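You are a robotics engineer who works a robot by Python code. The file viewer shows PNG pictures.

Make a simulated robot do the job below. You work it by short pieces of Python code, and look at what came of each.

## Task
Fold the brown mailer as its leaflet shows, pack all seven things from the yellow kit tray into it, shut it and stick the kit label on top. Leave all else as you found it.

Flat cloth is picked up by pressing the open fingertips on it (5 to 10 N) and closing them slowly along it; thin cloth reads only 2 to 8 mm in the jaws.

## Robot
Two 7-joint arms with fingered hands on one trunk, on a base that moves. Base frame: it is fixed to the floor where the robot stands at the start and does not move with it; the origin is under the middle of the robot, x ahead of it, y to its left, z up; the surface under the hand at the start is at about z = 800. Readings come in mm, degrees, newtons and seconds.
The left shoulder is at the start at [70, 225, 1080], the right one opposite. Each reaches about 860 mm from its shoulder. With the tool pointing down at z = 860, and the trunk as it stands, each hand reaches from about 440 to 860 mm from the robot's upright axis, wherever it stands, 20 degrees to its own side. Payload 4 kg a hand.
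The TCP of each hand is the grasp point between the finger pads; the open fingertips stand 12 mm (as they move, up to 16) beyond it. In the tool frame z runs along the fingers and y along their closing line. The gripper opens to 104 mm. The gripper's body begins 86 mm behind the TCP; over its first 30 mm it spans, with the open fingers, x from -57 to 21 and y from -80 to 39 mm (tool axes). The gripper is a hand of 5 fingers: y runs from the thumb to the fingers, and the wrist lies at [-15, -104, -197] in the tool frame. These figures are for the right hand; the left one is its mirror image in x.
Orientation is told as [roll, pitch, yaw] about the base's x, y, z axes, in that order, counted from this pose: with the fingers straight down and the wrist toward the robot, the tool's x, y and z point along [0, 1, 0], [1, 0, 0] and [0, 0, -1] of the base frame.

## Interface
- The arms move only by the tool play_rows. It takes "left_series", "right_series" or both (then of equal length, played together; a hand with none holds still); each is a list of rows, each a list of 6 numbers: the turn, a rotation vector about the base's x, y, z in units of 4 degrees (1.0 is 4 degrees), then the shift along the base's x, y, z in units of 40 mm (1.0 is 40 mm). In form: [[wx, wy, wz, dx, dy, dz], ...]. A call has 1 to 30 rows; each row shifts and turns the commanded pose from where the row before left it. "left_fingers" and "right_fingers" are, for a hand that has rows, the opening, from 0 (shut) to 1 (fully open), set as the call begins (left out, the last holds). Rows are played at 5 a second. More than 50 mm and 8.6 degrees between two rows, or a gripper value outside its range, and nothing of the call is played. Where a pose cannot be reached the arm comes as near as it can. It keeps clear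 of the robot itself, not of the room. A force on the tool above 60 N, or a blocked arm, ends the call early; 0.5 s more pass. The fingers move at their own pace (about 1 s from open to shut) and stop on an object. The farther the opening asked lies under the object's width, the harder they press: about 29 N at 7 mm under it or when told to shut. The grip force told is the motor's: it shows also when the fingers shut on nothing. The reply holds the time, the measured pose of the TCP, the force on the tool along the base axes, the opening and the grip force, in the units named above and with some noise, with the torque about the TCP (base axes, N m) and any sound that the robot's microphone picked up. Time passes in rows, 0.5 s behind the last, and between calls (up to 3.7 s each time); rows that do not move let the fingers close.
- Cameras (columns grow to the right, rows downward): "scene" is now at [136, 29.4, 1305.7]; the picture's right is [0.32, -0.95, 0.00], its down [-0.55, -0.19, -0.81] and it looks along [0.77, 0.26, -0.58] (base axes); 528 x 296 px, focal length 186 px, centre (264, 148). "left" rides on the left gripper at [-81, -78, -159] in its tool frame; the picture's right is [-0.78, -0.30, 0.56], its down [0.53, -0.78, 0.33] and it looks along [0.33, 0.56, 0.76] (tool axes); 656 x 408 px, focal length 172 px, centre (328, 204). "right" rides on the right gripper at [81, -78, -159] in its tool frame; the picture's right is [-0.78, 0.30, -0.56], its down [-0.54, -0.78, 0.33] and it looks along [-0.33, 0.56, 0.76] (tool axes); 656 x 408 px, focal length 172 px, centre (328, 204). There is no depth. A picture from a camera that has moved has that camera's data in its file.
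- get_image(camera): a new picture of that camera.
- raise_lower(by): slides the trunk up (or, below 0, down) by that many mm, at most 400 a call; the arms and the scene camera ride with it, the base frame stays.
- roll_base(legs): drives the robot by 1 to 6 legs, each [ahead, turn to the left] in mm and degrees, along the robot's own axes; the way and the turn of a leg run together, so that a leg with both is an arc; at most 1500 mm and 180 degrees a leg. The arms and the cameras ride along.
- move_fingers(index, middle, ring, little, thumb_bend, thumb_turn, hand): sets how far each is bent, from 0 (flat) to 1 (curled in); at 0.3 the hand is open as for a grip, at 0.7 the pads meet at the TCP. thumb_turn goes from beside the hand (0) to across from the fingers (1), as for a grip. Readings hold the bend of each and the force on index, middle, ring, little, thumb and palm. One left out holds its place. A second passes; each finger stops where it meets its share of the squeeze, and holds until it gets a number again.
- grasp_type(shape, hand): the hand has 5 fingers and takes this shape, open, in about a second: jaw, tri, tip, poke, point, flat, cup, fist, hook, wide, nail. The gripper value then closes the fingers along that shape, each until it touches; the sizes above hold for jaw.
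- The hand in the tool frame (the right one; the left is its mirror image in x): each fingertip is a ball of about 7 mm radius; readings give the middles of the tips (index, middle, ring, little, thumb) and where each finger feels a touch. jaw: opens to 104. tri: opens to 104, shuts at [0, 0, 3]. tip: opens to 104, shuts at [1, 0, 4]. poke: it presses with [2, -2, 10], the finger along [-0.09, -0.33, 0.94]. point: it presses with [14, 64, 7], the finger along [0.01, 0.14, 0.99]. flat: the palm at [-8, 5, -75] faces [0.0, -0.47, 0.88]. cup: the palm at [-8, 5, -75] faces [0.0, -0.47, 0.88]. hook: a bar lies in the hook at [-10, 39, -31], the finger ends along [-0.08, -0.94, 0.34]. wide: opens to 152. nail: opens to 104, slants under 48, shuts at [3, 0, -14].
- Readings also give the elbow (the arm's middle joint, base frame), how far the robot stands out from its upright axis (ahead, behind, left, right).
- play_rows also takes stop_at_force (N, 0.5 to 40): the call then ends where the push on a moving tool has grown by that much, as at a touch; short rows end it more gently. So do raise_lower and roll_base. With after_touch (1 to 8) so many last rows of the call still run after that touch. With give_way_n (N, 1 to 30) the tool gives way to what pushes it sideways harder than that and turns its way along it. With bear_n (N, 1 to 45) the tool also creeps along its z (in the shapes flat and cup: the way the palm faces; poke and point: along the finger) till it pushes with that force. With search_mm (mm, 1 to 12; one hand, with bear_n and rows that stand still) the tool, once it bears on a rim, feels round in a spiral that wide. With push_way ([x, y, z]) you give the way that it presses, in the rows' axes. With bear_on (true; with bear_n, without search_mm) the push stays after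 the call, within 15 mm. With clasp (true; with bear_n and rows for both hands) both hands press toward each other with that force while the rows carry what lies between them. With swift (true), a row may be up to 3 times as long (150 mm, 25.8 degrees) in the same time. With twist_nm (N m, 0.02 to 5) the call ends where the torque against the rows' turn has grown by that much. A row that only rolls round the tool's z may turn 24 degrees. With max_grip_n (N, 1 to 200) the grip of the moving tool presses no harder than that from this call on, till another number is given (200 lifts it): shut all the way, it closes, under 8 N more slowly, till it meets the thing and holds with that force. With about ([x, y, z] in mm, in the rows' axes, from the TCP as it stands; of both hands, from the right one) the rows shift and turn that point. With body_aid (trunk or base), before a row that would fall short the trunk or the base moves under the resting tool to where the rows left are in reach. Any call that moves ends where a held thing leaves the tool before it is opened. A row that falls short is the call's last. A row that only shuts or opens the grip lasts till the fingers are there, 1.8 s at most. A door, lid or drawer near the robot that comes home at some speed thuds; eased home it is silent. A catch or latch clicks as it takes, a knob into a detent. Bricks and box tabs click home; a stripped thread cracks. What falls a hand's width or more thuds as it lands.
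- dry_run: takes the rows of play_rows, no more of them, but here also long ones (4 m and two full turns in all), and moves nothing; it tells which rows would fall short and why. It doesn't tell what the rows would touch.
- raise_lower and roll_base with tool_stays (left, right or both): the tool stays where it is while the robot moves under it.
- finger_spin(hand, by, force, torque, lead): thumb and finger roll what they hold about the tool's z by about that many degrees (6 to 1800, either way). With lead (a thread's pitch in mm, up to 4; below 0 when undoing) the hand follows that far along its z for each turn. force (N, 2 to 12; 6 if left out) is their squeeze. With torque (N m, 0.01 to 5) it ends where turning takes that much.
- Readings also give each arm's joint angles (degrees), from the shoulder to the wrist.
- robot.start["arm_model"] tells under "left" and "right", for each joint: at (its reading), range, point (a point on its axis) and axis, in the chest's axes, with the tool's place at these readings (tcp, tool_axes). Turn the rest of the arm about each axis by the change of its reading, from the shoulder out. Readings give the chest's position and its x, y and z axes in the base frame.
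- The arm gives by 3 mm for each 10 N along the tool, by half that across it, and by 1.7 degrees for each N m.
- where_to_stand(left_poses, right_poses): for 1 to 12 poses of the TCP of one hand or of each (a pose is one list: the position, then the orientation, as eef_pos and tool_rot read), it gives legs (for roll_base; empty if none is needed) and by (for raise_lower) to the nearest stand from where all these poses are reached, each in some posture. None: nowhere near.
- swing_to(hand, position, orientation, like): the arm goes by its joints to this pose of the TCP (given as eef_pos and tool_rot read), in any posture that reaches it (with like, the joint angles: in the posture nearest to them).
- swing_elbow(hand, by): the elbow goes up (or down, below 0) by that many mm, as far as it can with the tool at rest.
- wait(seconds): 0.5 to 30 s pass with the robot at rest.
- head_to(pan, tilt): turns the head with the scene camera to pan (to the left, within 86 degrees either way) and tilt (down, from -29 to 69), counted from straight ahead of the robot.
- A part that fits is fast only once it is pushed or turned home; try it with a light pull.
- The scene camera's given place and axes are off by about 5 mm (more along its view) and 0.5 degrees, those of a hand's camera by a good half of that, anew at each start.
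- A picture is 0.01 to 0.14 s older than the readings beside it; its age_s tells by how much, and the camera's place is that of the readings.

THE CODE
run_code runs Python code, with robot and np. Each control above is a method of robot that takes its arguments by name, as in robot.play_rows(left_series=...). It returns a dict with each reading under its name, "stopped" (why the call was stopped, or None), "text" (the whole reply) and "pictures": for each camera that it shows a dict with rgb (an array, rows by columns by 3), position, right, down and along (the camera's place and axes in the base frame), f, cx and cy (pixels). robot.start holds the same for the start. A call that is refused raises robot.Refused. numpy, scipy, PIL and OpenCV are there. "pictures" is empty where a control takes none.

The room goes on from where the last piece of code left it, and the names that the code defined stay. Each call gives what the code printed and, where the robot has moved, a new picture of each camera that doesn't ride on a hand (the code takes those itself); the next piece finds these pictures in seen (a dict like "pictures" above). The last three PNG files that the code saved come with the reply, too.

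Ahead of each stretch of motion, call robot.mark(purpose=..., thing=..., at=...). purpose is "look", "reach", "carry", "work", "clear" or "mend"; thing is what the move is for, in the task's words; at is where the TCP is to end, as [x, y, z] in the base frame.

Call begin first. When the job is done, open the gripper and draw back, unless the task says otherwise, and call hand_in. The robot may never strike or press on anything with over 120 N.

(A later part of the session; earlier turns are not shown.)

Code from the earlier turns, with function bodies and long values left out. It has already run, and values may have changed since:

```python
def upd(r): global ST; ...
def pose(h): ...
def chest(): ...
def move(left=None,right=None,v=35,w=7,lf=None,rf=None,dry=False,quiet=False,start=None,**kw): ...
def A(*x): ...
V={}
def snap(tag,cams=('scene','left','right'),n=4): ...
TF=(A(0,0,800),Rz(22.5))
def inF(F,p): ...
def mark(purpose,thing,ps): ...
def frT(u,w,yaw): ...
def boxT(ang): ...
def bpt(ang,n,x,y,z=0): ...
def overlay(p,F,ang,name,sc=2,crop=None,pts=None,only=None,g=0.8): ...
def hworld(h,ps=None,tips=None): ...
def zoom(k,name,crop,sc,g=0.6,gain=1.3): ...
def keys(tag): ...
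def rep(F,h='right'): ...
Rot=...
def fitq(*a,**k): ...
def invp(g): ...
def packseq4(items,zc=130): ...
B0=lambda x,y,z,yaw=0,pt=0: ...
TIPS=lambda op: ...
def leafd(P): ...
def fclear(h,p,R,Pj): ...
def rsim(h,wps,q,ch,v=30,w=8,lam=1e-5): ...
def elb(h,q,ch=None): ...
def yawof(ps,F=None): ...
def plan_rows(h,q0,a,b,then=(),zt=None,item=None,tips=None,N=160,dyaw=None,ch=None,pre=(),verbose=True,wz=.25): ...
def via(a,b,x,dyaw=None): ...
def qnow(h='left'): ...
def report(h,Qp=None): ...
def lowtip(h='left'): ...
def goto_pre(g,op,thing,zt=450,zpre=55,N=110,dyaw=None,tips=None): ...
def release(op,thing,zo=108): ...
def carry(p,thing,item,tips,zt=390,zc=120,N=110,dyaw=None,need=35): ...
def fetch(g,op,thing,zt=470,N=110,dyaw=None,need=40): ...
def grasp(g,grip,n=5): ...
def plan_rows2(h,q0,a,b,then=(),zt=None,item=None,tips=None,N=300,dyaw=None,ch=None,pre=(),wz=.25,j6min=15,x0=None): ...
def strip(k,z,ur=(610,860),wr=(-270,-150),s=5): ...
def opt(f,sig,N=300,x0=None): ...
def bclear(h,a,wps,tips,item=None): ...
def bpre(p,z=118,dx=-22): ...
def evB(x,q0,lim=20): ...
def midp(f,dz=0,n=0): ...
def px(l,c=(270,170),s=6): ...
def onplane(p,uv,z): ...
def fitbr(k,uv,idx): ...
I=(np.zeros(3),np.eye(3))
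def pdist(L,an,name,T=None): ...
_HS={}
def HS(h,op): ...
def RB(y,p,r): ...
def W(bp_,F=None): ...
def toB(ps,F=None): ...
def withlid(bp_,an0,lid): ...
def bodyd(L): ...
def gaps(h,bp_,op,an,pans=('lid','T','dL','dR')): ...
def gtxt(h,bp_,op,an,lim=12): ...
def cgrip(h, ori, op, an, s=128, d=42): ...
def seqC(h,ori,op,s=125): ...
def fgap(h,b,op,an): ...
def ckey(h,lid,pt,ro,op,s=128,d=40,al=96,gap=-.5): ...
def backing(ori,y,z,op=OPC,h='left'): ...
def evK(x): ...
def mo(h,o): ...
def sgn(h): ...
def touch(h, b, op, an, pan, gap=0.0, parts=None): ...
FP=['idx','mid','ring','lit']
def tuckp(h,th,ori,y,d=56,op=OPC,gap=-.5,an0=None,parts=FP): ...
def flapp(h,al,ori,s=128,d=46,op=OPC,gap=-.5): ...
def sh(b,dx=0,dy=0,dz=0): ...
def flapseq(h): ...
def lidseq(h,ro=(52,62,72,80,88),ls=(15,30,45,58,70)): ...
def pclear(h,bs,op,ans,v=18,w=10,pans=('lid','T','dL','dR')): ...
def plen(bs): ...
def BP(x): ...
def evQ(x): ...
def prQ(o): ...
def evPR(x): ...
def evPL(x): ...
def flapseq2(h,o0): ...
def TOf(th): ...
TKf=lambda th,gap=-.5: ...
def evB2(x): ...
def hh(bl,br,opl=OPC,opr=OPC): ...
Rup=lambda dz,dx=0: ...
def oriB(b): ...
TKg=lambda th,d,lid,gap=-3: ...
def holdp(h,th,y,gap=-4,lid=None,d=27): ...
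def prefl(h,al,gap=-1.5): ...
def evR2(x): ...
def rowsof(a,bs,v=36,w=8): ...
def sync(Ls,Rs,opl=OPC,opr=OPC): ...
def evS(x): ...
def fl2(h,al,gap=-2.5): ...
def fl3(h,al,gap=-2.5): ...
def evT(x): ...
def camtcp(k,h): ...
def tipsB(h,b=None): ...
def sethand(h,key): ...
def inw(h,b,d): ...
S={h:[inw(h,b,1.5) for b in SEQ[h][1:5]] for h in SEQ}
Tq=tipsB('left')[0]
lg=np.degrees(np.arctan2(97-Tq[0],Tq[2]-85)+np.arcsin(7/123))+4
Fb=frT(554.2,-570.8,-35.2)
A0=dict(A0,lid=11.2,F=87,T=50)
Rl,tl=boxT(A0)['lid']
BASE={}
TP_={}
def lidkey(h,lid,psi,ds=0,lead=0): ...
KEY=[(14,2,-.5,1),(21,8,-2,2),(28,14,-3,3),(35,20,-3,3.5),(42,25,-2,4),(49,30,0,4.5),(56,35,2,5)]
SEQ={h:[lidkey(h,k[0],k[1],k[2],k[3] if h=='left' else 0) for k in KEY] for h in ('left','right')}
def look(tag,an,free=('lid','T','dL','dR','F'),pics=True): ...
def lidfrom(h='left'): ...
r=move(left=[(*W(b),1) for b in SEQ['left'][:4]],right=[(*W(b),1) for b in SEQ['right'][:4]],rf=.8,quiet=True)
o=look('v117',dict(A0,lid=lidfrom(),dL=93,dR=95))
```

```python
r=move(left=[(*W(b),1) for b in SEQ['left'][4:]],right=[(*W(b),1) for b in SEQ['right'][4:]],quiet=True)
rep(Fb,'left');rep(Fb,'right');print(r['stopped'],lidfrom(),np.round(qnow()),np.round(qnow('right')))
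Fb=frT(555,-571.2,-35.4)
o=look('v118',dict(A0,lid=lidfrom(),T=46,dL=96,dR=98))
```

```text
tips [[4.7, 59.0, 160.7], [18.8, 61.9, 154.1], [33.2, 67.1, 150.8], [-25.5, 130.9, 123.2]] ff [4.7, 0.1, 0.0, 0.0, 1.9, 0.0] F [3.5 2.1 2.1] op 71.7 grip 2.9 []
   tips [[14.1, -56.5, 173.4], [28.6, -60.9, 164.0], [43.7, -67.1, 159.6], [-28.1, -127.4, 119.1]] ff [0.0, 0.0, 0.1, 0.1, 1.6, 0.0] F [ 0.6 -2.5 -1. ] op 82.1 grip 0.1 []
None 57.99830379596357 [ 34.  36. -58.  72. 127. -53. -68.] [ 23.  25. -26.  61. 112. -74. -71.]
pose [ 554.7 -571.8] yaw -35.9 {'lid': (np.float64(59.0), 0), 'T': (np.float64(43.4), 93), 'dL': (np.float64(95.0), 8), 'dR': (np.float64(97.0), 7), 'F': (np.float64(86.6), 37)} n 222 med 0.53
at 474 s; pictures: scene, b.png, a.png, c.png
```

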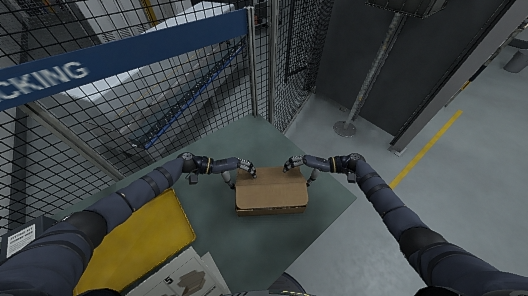

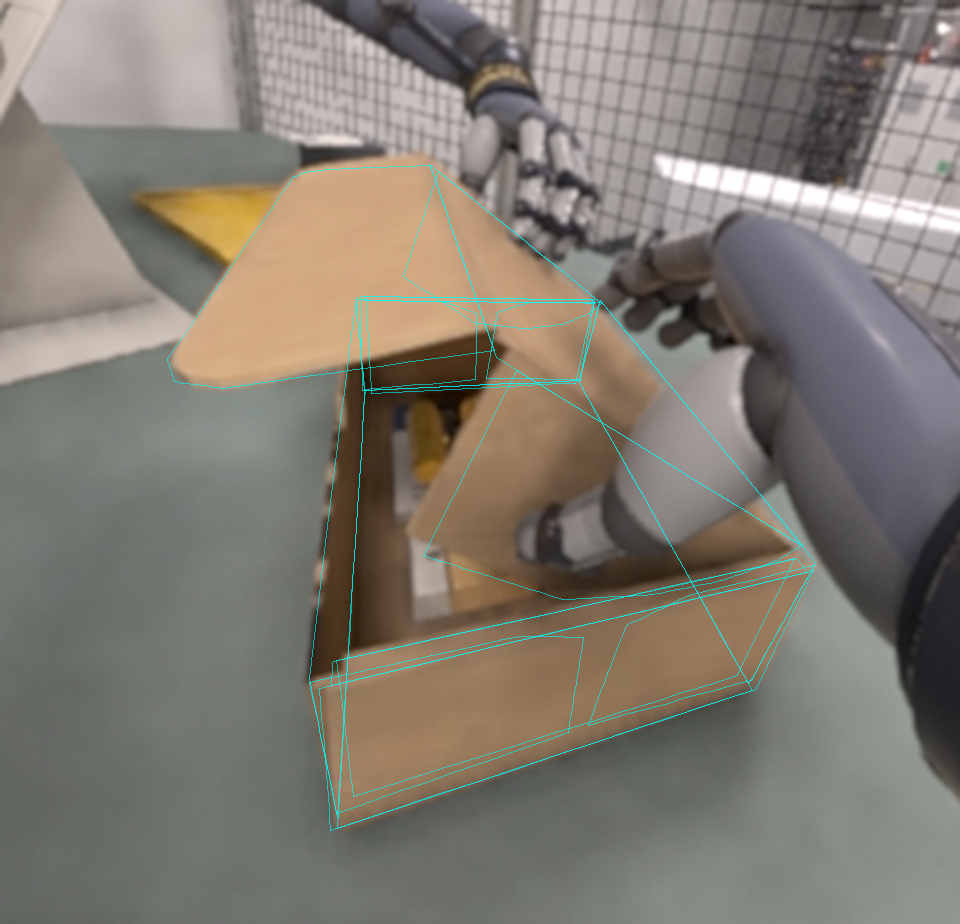

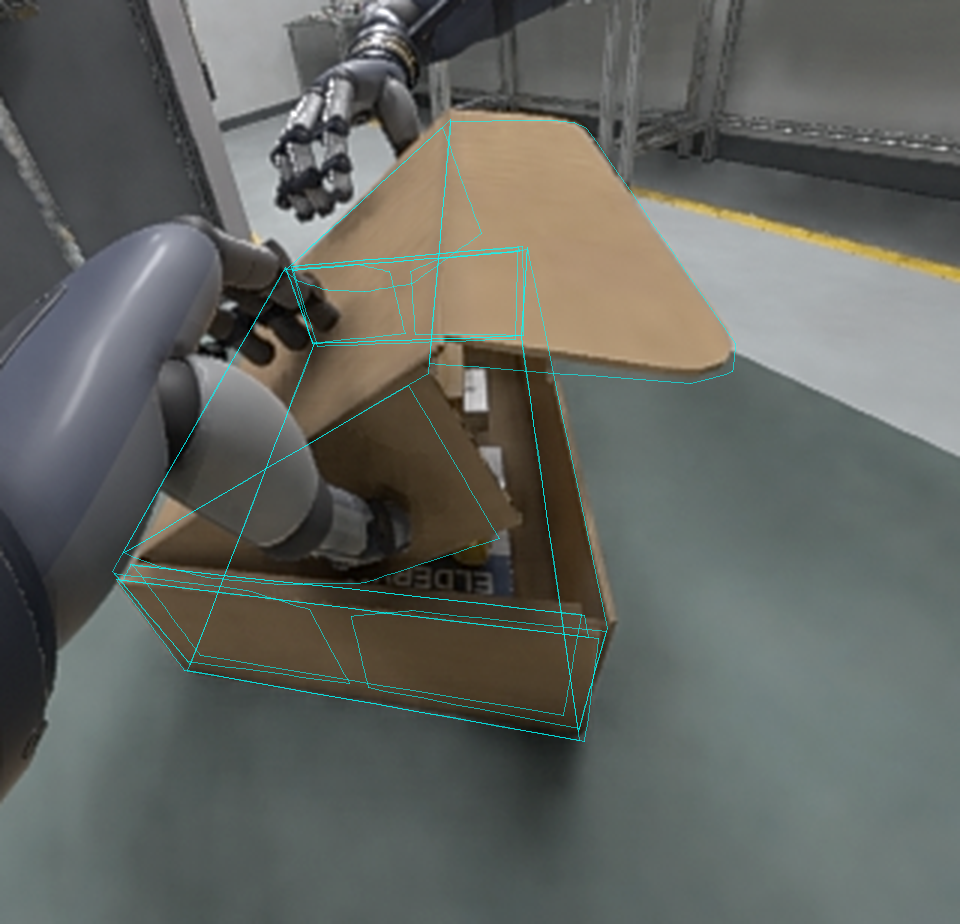

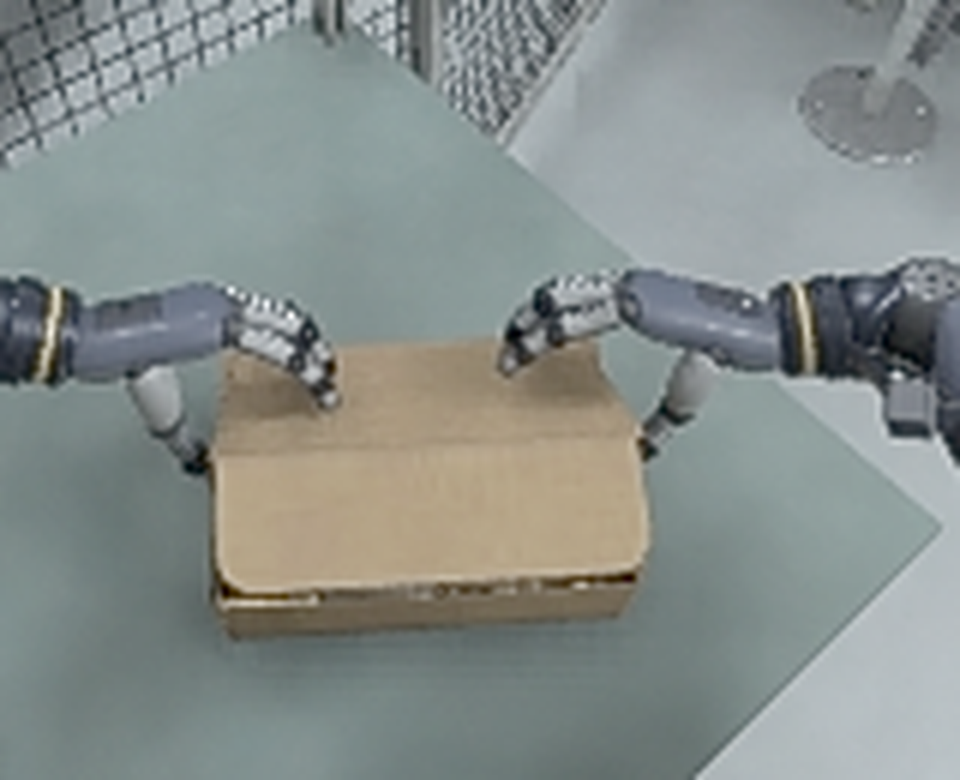

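```python
for l0,t0_ in ((55,50),(56,48),(54,53)):
    o=fitq(keys('v118'),Fb,dict(A0,lid=l0,T=t0_,dL=98,dR=98),['lid','T','dL','dR','F']);print(o[4])
o=fitq(keys('v118'),Fb,dict(A0,lid=55,T=50,dL=98,dR=98),['lid','T','dL','dR','F','B']);print(o[4])
overlay(V['v118_right'],o[0],o[1],'b.png',3,(130,100,450,408));overlay(V['v118_left'],o[0],o[1],'a.png',3,(220,100,540,408))
print(ST['left_touch'],ST['left_fingertips']);ps=toB(pose('left'),o[0]);t=ps[0]+ps[1]@A(*ST['left_touch'][0]);Rl_,tl_=boxT(o[1])['lid'];print(np.round(t,1),np.round((t-tl_)@Rl_,1))
```

```text
pose [ 554.4 -571.8] yaw -35.9 {'lid': (np.float64(58.7), 0), 'T': (np.float64(43.6), 95), 'dL': (np.float64(106.7), 2), 'dR': (np.float64(97.1), 6), 'F': (np.float64(86.7), 37)} n 213 med 0.58
pose [ 554.6 -571.8] yaw -35.9 {'lid': (np.float64(58.9), 0), 'T': (np.float64(43.4), 96), 'dL': (np.float64(106.9), 2), 'dR': (np.float64(97.0), 6), 'F': (np.float64(86.6), 37)} n 219 med 0.52
pose [ 554.5 -571.8] yaw -35.9 {'lid': (np.float64(58.7), 0), 'T': (np.float64(43.6), 94), 'dL': (np.float64(106.7), 2), 'dR': (np.float64(97.7), 7), 'F': (np.float64(86.7), 37)} n 213 med 0.56
pose [ 554.7 -572. ] yaw -35.8 {'lid': (np.float64(48.3), 0), 'T': (np.float64(55.1), 106), 'dL': (np.float64(94.5), 19), 'dR': (np.float64(97.7), 18), 'F': (np.float64(86.5), 38), 'B': (np.float64(92.9), 0)} n 257 med 0.49
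[[-5.5, 37.1, 8.0], None, None, None, [-0.7, -40.3, 6.8]] [[-4.6, 40.5, 4.5], [11.2, 40.9, 4.0], [26.3, 41.0, -0.4], [41.4, 43.9, -13.4], [-0.2, -46.0, 3.6]]
[ -0.2  60.3 157. ] [287.9  60.3  -1.7]
at 474 s; pictures: b.png, a.png
```

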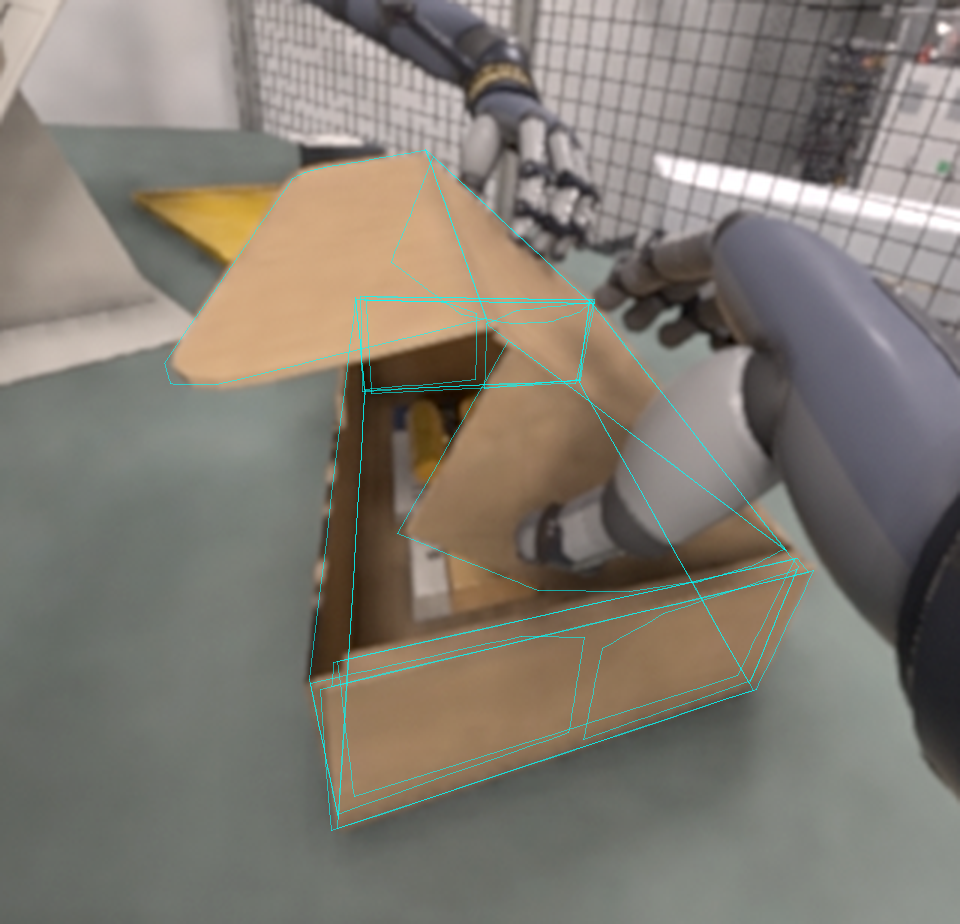

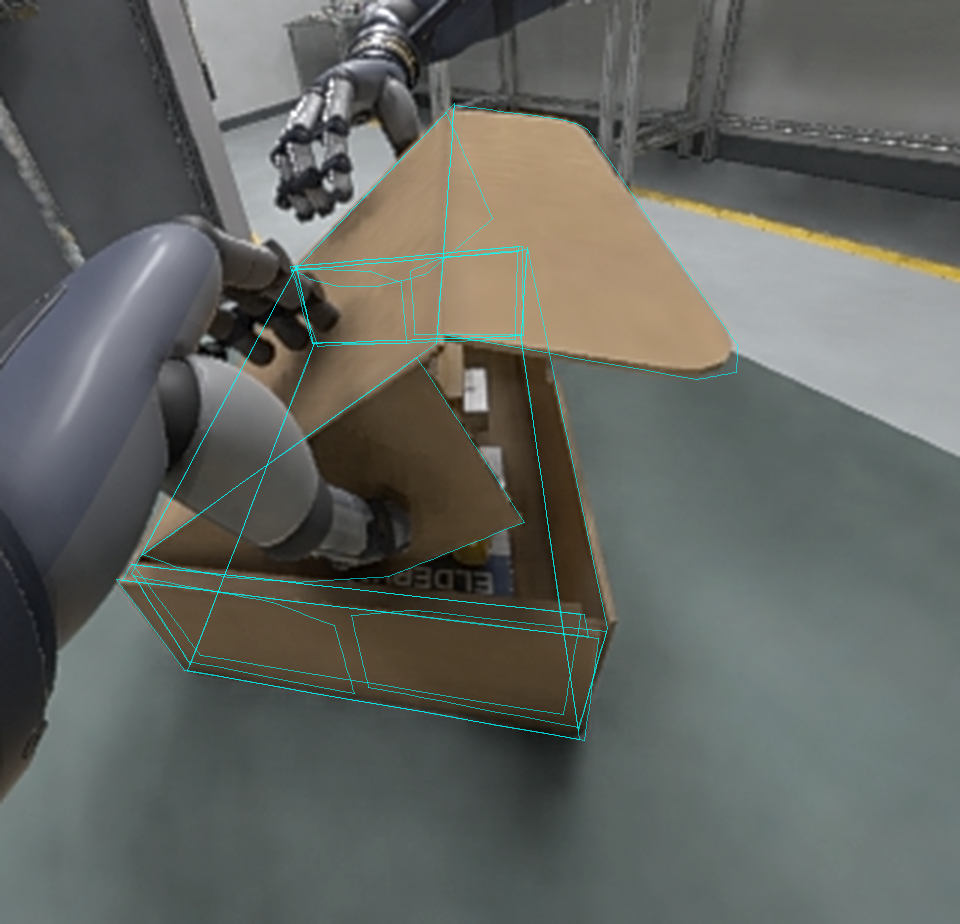

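```python
Fb=frT(554.7,-572,-35.8);A2=dict(A0,B=92.,lid=49.3,T=55,dL=92,dR=92,F=86.5)
def anf(phi,th,B=92.): return dict(A2,B=B,lid=phi+90-B,T=th)
for phi,th in ((51.3,55),(55,107),(60,107),(64,107),(68,104),(72,101),(80,95),(90,88)):
    an=anf(phi,th);print(phi,th,'crease',np.round(bpt(an,'lid',353,0)[::2],1),'tip',np.round(bpt(an,'T',431,0)[::2],1))
print('front wall top',np.round(bpt(A2,'F',-175,0),1))
curL=toB(pose('left'));curR=toB(pose('right'));OPR=.8
def thumbT(phi,th,ori,y=-45,d=62,gap=-3.5):
    an=anf(phi,th);n,C,r=HS('right',OPR);R=RB(*ori);c=bpt(an,'T',353+d,y,-8.8)
    return touch('right',(c-R@C[n=='th'][-1],R),OPR,an,'T',gap,['th','thP'])
for ori in ((15,-35,0),(25,-35,10),(30,-42,15),(20,-28,10)):
    print(ori);S=[]
    for phi,th in ((51,55),(52,80),(55,107),(64,107),(68,104)):
        b,nm,Q=thumbT(phi,th,ori);S.append(b);n,C,r=HS('right',OPR);L=b[0]+C@b[1].T
        print('   ',phi,th,np.round(b[0]),nm,np.round(Q[0]-353),gtxt('right',b,OPR,anf(phi,th),16),'Fwall %.0f'%(pdist(L,A2,'F')[0]-r).min(),hh(curL,b,7,OPR))
    M,C_,J,Q=rsim('right',[W(b) for b in [curR,sh(curR,0,-30,50),sh(S[0],0,0,15)]+S],qnow('right'),chest());print('   mg %.0f j6 %.0f'%(M,J),np.round(Q[2]),np.round(Q[-1]))
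```

```text
51.3 55 crease [-50.8 196.2] tip [-125.7  174.4]
55 107 crease [-57.7 187. ] tip [-81.8 112.9]
60 107 crease [-66.1 173.9] tip [-83.6  97.9]
64 107 crease [-71.9 163. ] tip [-84.1  85.9]
68 104 crease [-77.  151.6] tip [-87.8  74.4]
72 101 crease [-81.2 140. ] tip [-90.7  62.5]
80 95 crease [-87.2 115.9] tip [-94.   38.2]
90 88 crease [-89.9  84.9] tip [-92.7   7. ]
front wall top [-96.1   0.   84.8]
(15, -35, 0)
    51 55 [-73. -35. 215.] th 62.0 th/T:-4 Fwall 92 (95, np.str_('idxP'), np.str_('idx'))
    52 80 [-64. -35. 187.] th 62.0 th/T:-3 Fwall 64 (81, np.str_('idx'), np.str_('idx'))
    55 107 [-44. -35. 160.] th 62.0 th/T:-4 Fwall 38 (67, np.str_('idx'), np.str_('idx'))
    64 107 [-49. -35. 133.] th 62.0 th/T:-3 th/body:10 idx/lid:14 Fwall 11 (64, np.str_('idx'), np.str_('idx'))
    68 104 [-53. -35. 121.] th 62.0 th/T:-3 th/body:-2 idx/lid:10 mid/lid:12 Fwall -1 (66, np.str_('idx'), np.str_('idx'))
   mg -30 j6 12 [-28.  -2. -19. 126.  -5. -28.  -6.] [-23.  -1. -17. 106.  -3. -12.  -5.]
(25, -35, 10)
    51 55 [-75. -29. 215.] th 62.0 th/T:-4 Fwall 92 (88, np.str_('idxP'), np.str_('idx'))
    52 80 [-66. -29. 187.] th 62.0 th/T:-3 Fwall 64 (73, np.str_('idx'), np.str_('idx'))
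    55 107 [-46. -29. 160.] th 62.0 th/T:-4 Fwall 38 (56, np.str_('idx'), np.str_('idx'))
    64 107 [-51. -29. 133.] th 62.0 th/T:-4 th/body:10 idx/lid:12 mid/lid:14 Fwall 11 (53, np.str_('idx'), np.str_('idx'))
    68 104 [-55. -29. 121.] th 62.0 th/T:-4 th/body:-2 idx/lid:9 mid/lid:10 ring/lid:14 Fwall -1 (56, np.str_('idx'), np.str_('idx'))
   mg -30 j6 11 [-19.  18. -21. 124.  26. -28.  -9.] [-13.  22. -28. 104.  33. -11. -13.]
(30, -42, 15)
    51 55 [-80. -28. 220.] th 62.0 th/T:-4 Fwall 92 (97, np.str_('idxP'), np.str_('idx'))
    52 80 [-71. -28. 192.] th 62.0 th/T:-3 Fwall 64 (80, np.str_('idx'), np.str_('idx'))
    55 107 [-51. -28. 165.] th 62.0 th/T:-4 Fwall 38 (60, np.str_('idx'), np.str_('idx'))
    64 107 [-56. -28. 137.] th 62.0 th/T:-3 th/body:10 Fwall 11 (55, np.str_('idx'), np.str_('idx'))
    68 104 [-60. -28. 126.] th 62.0 th/T:-3 th/body:-2 idx/lid:14 mid/lid:15 Fwall -1 (56, np.str_('idx'), np.str_('idx'))
   mg 32 j6 2 [-15.  29. -25. 119.  60. -16. -31.] [ 11.  42. -65.  98.  71.  18. -26.]
(20, -28, 10)
    51 55 [-71. -31. 210.] th 62.0 th/T:-3 Fwall 92 (83, np.str_('idxP'), np.str_('idx'))
    52 80 [-61. -31. 182.] th 62.0 th/T:-3 Fwall 64 (69, np.str_('idx'), np.str_('idx'))
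    55 107 [-42. -31. 155.] th 62.0 th/T:-4 idx/lid:14 mid/lid:16 Fwall 38 (56, np.str_('idx'), np.str_('idx'))
    64 107 [-47. -31. 128.] th 62.0 th/T:-3 idx/lid:7 mid/lid:8 th/body:10 ring/lid:12 thP/T:15 thP/lid:16 Fwall 11 (57, np.str_('idx'), np.str_('idx'))
    68 104 [-51. -31. 116.] th 62.0 th/T:-4 th/body:-2 idx/lid:3 mid/lid:3 ring/lid:6 thP/T:15 thP/lid:15 Fwall -1 (60, np.str_('idx'), np.str_('idx'))
   mg -30 j6 22 [-16.  16. -23. 126.  11. -39.   7.] [-13.  17. -26. 107.  14. -22.   4.]
at 474 s; pictures: none, as the robot has not moved
```

```python
outR=sh(curR,0,-20,6)
def evU(x):
    ori=x[:3];v=BP(x[3:9]);S=[thumbT(p_,t_,ori,y=-52)[0] for p_,t_ in ((51,55),(52,80),(55,105),(64,105))]
    pre=sh(S[0],-2,0,13);s=[outR,v,pre]
    c=pclear('right',s,OPR,[anf(50,54)],v=15,pans=('lid','T'))
    n,G=gaps('right',S[-1],OPR,anf(64,105));c2=min(G['lid'].min(),G['T'][n!='th'].min())
    M,_,J,Q=rsim('right',[W(b) for b in [curR]+s+S],qnow('right'),chest(),v=20,w=6)
    return 3*min(c,8)+2*min(c2,10)+1.5*min(M,24)+min(J,28)+.5*min(min(abs(q[1]) for q in Q),18)+.5*min(hh(curL,S[-1],7,OPR)[0],45)-2.5*plen(s),x,c,c2,M,J,Q,s,S
oU=opt(evU,A(7,6,7,10,10,10,7,7,7),N=300,x0=(30,-33,22,-40,-125,215,42,-33,28));print(np.round(oU[1]),np.round(oU[2:6]));print(np.round(oU[6]).astype(int))
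UO=oU[1][:3]
# left hand: index tip stays on the lid, the hand rights itself so the thumb leaves the flap
OPL=.78
TL=TIPS(OPL)*A(-1,1,1)
def lidL(phi,ori,s=120,y=62,gap=-2.5,op=OPL):
    an=anf(phi,100);n,C,r=HS('left',op);R=RB(*ori);c=bpt(an,'lid',175+s,y,-8.3)
    return touch('left',(c-R@C[n=='idx'][-1],R),op,an,'lid',gap,FP)
print(np.round(curL[0]),oriB(curL))
for phi,ori in ((51.3,(-64,-25,-30)),(52,(-68,-12,-22)),(53,(-72,-2,-14)),(64,(-75,0,-10)),(78,(-78,4,-6)),(91,(-80,8,-2))):
    b,nm,Q=lidL(phi,ori);print(phi,np.round(b[0]),nm,np.round(Q-A(175,0)),gtxt('left',b,OPL,anf(phi,100),14))
print(rsim('left',[W(curL)]+[W(lidL(p_,o_)[0]) for p_,o_ in ((53,(-72,-2,-14)),(64,(-75,0,-10)),(91,(-80,8,-2)))],qnow(),chest()))
```

```text
[  42.  -46.   15.  -41. -106.  240.   51.  -34.   19.] [ 6. 14. 38. 29.]
[[ 24  27 -25  61 113 -76 -71]
 [  5  40 -18 104 104 -50 -53]
 [-14  29 -19 116  95 -29 -64]
 [-14  28 -18 114  98 -30 -68]
 [-13  24 -18 107 102 -33 -76]
 [-10  21 -17 100 105 -36 -82]
 [-11  18 -16  95 108 -39 -89]]
[ -8.  96. 145.] [-64. -25. -30.]
51.3 [-15. 104. 145.] idx [120.  62.] idx/lid:-2 mid/lid:0 ring/lid:7 th/dL:8
52 [-14. 108. 155.] idx [120.  62.] idx/lid:-3 mid/lid:2 ring/lid:10
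53 [-13. 109. 162.] idx [120.  62.] idx/lid:-3 mid/lid:3 ring/lid:13
64 [-24. 110. 145.] idx [120.  62.] idx/lid:-3 mid/lid:2 ring/lid:10
78 [-32. 109. 122.] idx [120.  62.] idx/lid:-3 mid/lid:-1 ring/lid:5
91 [-34. 109. 100.] mid [104.  65.] mid/body:-3 mid/lid:-2 idx/body:-2 idx/lid:-1 ring/body:0 ring/lid:0
(np.float64(43.93081758559853), np.float64(114.27433956530254), np.float64(45.059780363898604), [array([ 52.52,  41.41, -78.19,  89.4 ,  95.98, -47.32, -33.82]), array([ 52.37,  41.24, -80.89,  91.49,  89.99, -45.66, -32.69]), array([ 52.84,  37.16, -87.73,  91.38,  73.95, -45.06, -26.4 ])])
at 474 s; pictures: none, as the robot has not moved
```

```python
Ls=[lidL(51.5,(-65,-21,-28),gap=-3)[0],lidL(52,(-67,-15,-24))[0],lidL(52.3,(-69,-10,-20))[0],lidL(52.6,(-71,-5,-17))[0],lidL(53,(-72,-2,-14))[0]]
Rs=[outR]+rowsof(outR,oU[7][1:],v=34,w=8)
print(len(Rs),min(sync(Ls,Rs,OPL,OPR)))
mark('reach',"mailer's front tuck flap",W(oU[8][0]))
r=move(left=[(*W(b),1) for b in Ls],right=[(*W(b),1) for b in Rs],lf=.54,quiet=True)
rep(Fb,'left');rep(Fb,'right');print(r['stopped'],np.round(qnow()),np.round(qnow('right')))
o=look('v119',anf(53,55),free=('lid','T','dL','dR','F','B'))
```

```text
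7 97
   tips [[-6.3, 64.3, 161.7], [8.0, 68.1, 157.5], [23.7, 72.6, 157.9], [-30.1, 152.3, 156.8]] ff [3.1, 0.0, 0.1, 0.0, 0.1, 0.0] F [ 1.2 -1.9  3.9] op 80.1 grip 0.1 []
   tips [[-67.7, -0.9, 270.7], [-54.1, -11.7, 266.5], [-42.5, -24.0, 266.9], [-114.0, -50.8, 199.1]] ff [0.0, 0.1, 0.1, 0.0, 0.0, 0.0] F [ 0.1  0.  -0.3] op 83.5 grip 0.1 []
None [ 51.  41. -76.  90.  94. -48. -33.] [-14.  30. -19. 116.  96. -29. -64.]
pose [ 555.8 -568.4] yaw -33.9 {'lid': (np.float64(51.7), 0), 'T': (np.float64(51.8), 129), 'dL': (np.float64(88.5), 12), 'dR': (np.float64(90.2), 20), 'F': (np.float64(86.1), 31), 'B': (np.float64(92.5), 0)} n 253 med 0.54
at 476 s; pictures: scene, b.png, a.png, c.png
```

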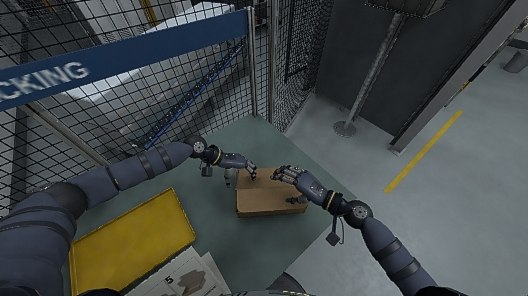

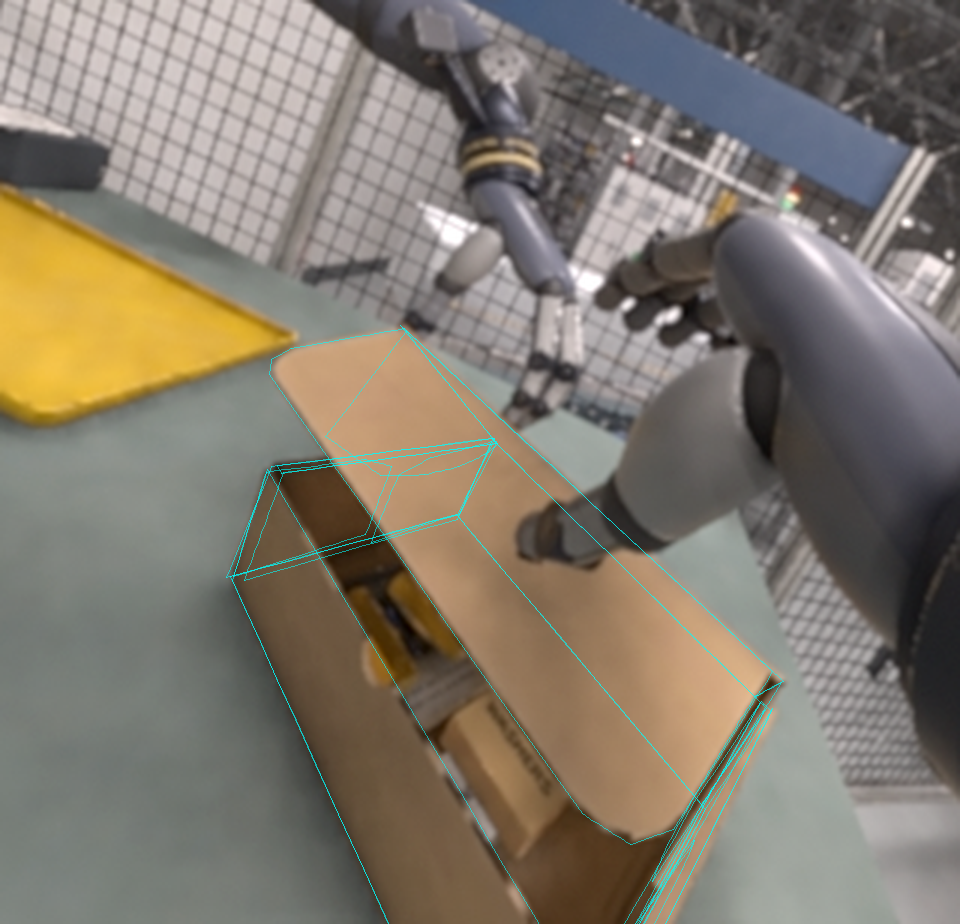

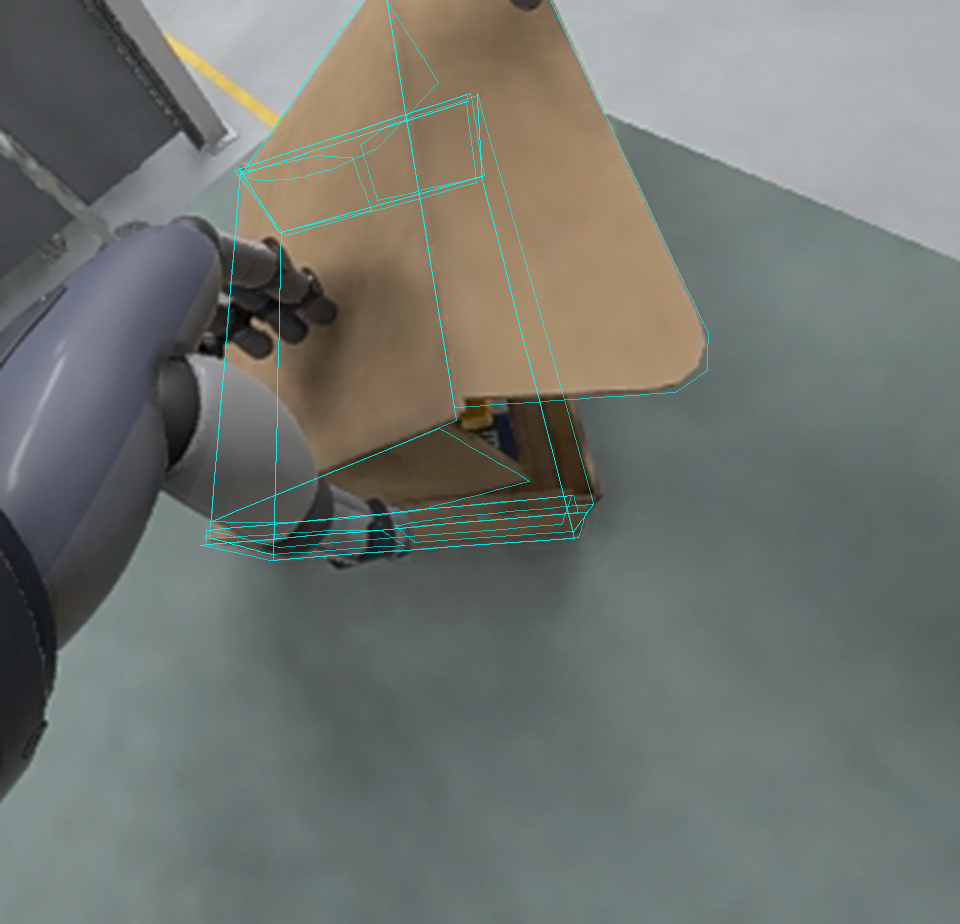

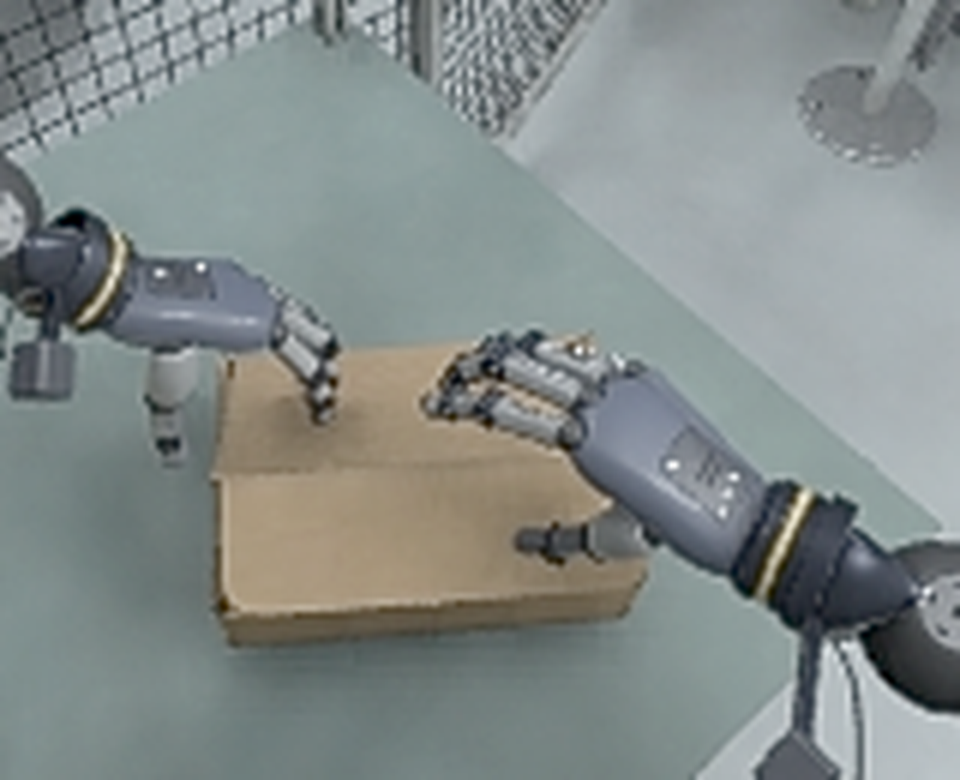

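```python
Fb=frT(555.8,-568.4,-33.9);curL=toB(pose('left'));curR=toB(pose('right'))
print(np.round(curL[0],1),oriB(curL),np.round(lidL(54.2,(-74,-2,-14),y=61)[0][0],1))
UO=A(41,-46,15)
K=[(54.2,56),(54.4,68),(54.6,80),(55,92),(56,101),(58,106)]
Rs=[thumbT(p_,t_,UO,y=-32,gap=-1 if i==0 else -3.5)[0] for i,(p_,t_) in enumerate(K)]
Ls=[lidL(p_,(-74,-1,-13),y=62,s=119)[0] for p_,t_ in K]
print(np.round(curR[0]),[np.round(b[0]) for b in Rs],sync(Ls,Rs,OPL,OPR),hh(lidL(66,(-75,0,-10))[0],thumbT(66,104,UO,y=-32)[0],OPL,OPR))
mark('work',"mailer's front tuck flap: push it inside the front wall",W(Rs[-1]))
r=move(left=[(*W(b),1) for b in Ls],right=[(*W(b),1) for b in Rs],quiet=True)
rep(Fb,'left');rep(Fb,'right');print(r['stopped'],np.round(qnow()),np.round(qnow('right')))
o=look('v120',anf(58,103),free=('lid','T','dL','dR','F','B'))
print('crease',np.round(bpt(o[1],'lid',353,0),1),'tip',np.round(bpt(o[1],'T',431,0),1),'wall',np.round(bpt(o[1],'F',-175,0),1))
```

```text
[-10.6 105.1 162.5] [-74.  -2. -14.] [-12.9 108.6 160.5]
[-89. -31. 237.] [array([-92., -11., 212.]), array([-87., -11., 197.]), array([-80., -11., 186.]), array([-71., -11., 175.]), array([-63., -11., 167.]), array([-60., -11., 158.])] [75, 66, 57, 49, 44, 39] (35, np.str_('idxP'), np.str_('idx'))
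   tips [[-11.5, 60.4, 150.9], [4.5, 63.5, 147.7], [19.9, 67.2, 148.4], [-32.6, 155.1, 148.8]] ff [0.0, 0.0, 0.0, 0.1, 0.0, 0.0] F [1.3 0.3 0.7] op 84.3 grip 0.0 []
   tips [[-38.1, 17.5, 191.5], [-24.7, 6.4, 187.4], [-13.4, -6.1, 187.9], [-84.2, -33.5, 121.3]] ff [0.1, 0.0, 0.0, 0.1, 3.5, 0.0] F [-3.3 -1.5  2.5] op 84.8 grip 0.2 []
None [ 50.  42. -77.  91.  92. -48. -32.] [ -9.  19. -20.  98. 104. -35. -82.]
pose [ 562.8 -574.2] yaw -31.9 {'lid': (np.float64(60.6), 0), 'T': (np.float64(96.0), 93), 'dL': (np.float64(84.9), 16), 'dR': (np.float64(89.7), 8), 'F': (np.float64(85.8), 34), 'B': (np.float64(92.3), 0)} n 200 med 0.49
crease [-71.    0.  165.8] tip [-99.   0.  93.] wall [-97.1   0.   84.8]
at 478 s; pictures: scene, b.png, a.png, c.png
```

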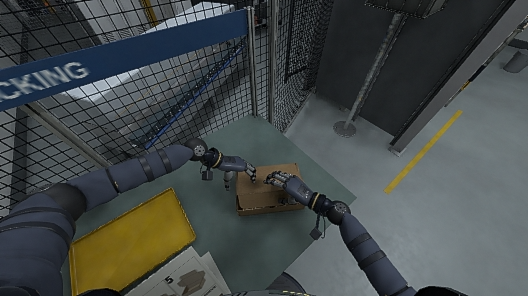

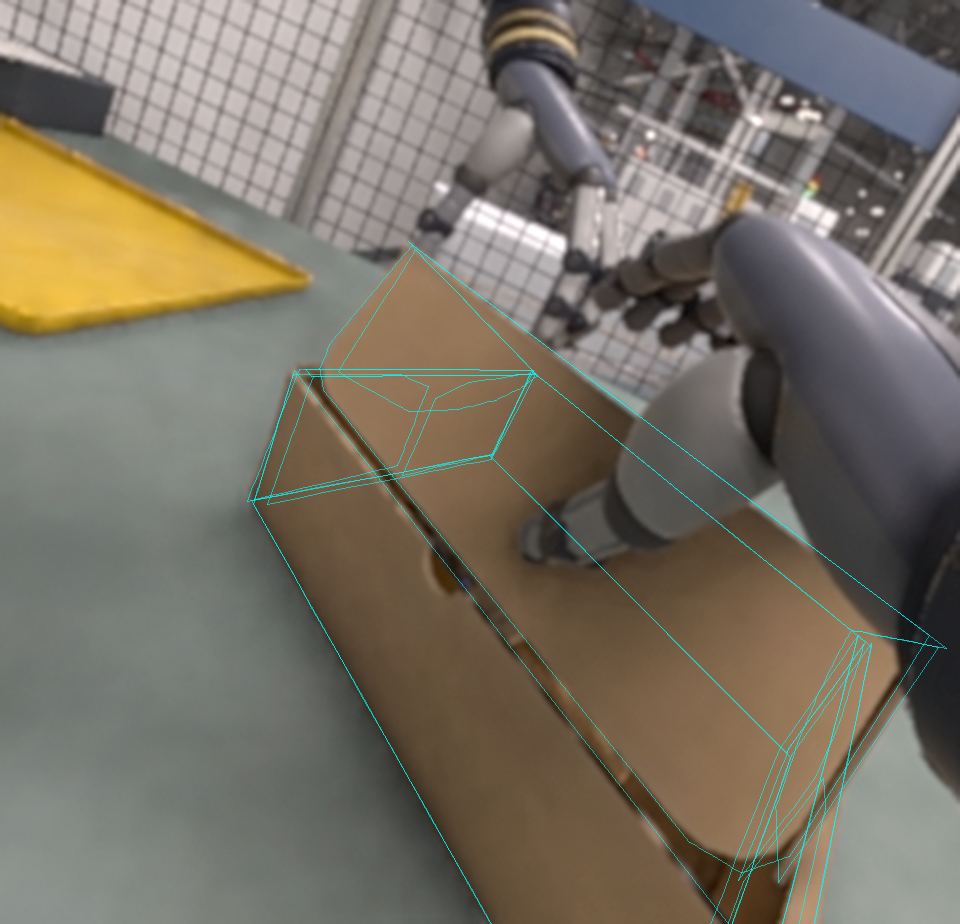

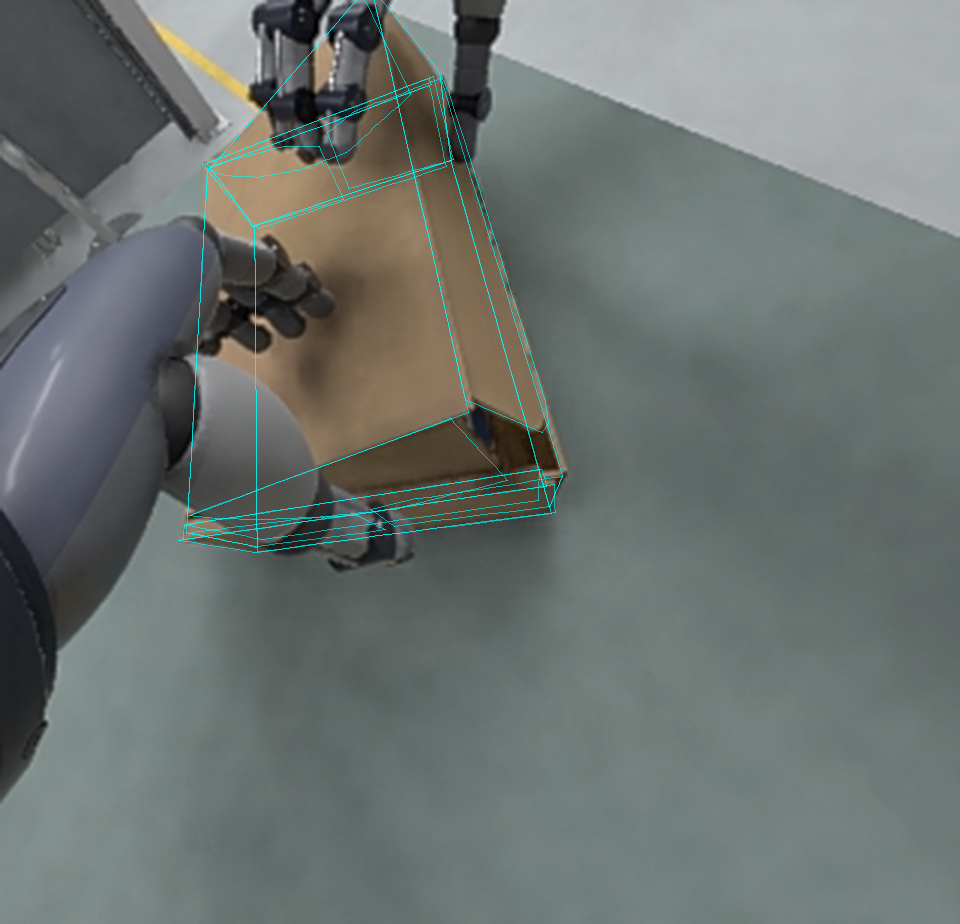

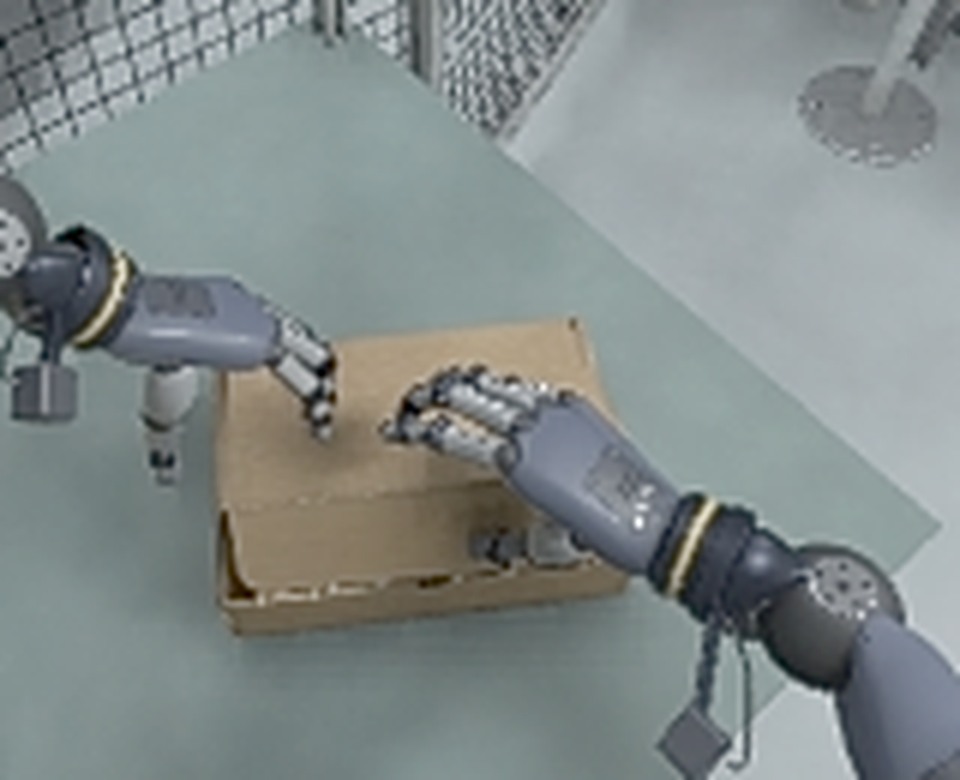

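```python
Fb=frT(562.8,-574.2,-31.9);An=dict(o[1],dL=89,dR=89)
curL=toB(pose('left'));curR=toB(pose('right'))
for h in ('left','right'): sethand(h,7);print(h,np.round(toB(pose(h))[0],1),gtxt(h,toB(pose(h)),7,An,14),np.round(tipsB(h)[[0,4]],1))
Rl,tl=boxT(An)['lid'];nv=-Rl[:,2];Q=(tipsB('left')[0]-tl)@Rl;gapL=-Q[2]-1.3-6.0;print(np.round(Q,1),gapL,np.round(nv,2))
L1=(curL[0]-nv*(gapL+1.0),curL[1]);L2=(curL[0]-nv*(gapL+2.0),curL[1])
mark('work',"mailer's front tuck flap: push it inside the front wall",W(sh(curR,14,0,2)))
r=move(left=[(*W(L1),1),(*W(L2),1)],right=[(*W(sh(curR,0,0,1)),1),(*W(sh(curR,4,0,2)),1),(*W(sh(curR,9,0,2)),1),(*W(sh(curR,14,0,1.5)),1)],quiet=True)
rep(Fb,'left');rep(Fb,'right');print(r['stopped'])
o=look('v121',anf(62.5,105),free=('lid','T','dL','dR','F','B'))
print('crease',np.round(bpt(o[1],'lid',353,0),1),'tip',np.round(bpt(o[1],'T',431,0),1),'wall',np.round(bpt(o[1],'F',-175,0),1))
```

```text
left [-24.1 110.1 153.5] idx/lid:2 mid/lid:7 [[-18.4  62.  150.9]
 [-36.2 157.4 148.8]]
right [-69.9  -8.2 158.4] th/T:-3 [[-46.4  20.  191.5]
 [-94.4 -29.3 121.3]]
[299.4  62.  -10.6] 3.32151776189826 [ 0.45 -0.    0.89]
   tips [[-18.9, 61.7, 147.8], [-2.1, 65.4, 143.4], [13.4, 68.6, 144.1], [-36.5, 158.1, 144.1]] ff [3.3, 0.1, 0.0, 0.0, 0.1, 0.0] F [2.3 0.6 2.3] op 84.2 grip 0.1 []
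   tips [[-34.5, 20.3, 191.3], [-21.5, 8.8, 187.2], [-10.6, -4.1, 187.7], [-86.2, -29.3, 120.4]] ff [0.0, 0.0, 0.0, 0.0, 4.5, 0.1] F [-4.6 -1.  -1.7] op 81.6 grip 0.0 []
None
pose [ 564.9 -575.5] yaw -31.1 {'lid': (np.float64(61.0), 0), 'T': (np.float64(102.0), 102), 'dL': (np.float64(85.0), 17), 'dR': (np.float64(96.2), 1), 'F': (np.float64(85.9), 49), 'B': (np.float64(92.1), 0)} n 221 med 0.41
crease [-70.8   0.  165.5] tip [-90.8   0.   90.1] wall [-96.9   0.   84.8]
at 480 s; pictures: scene, b.png, a.png, c.png
```

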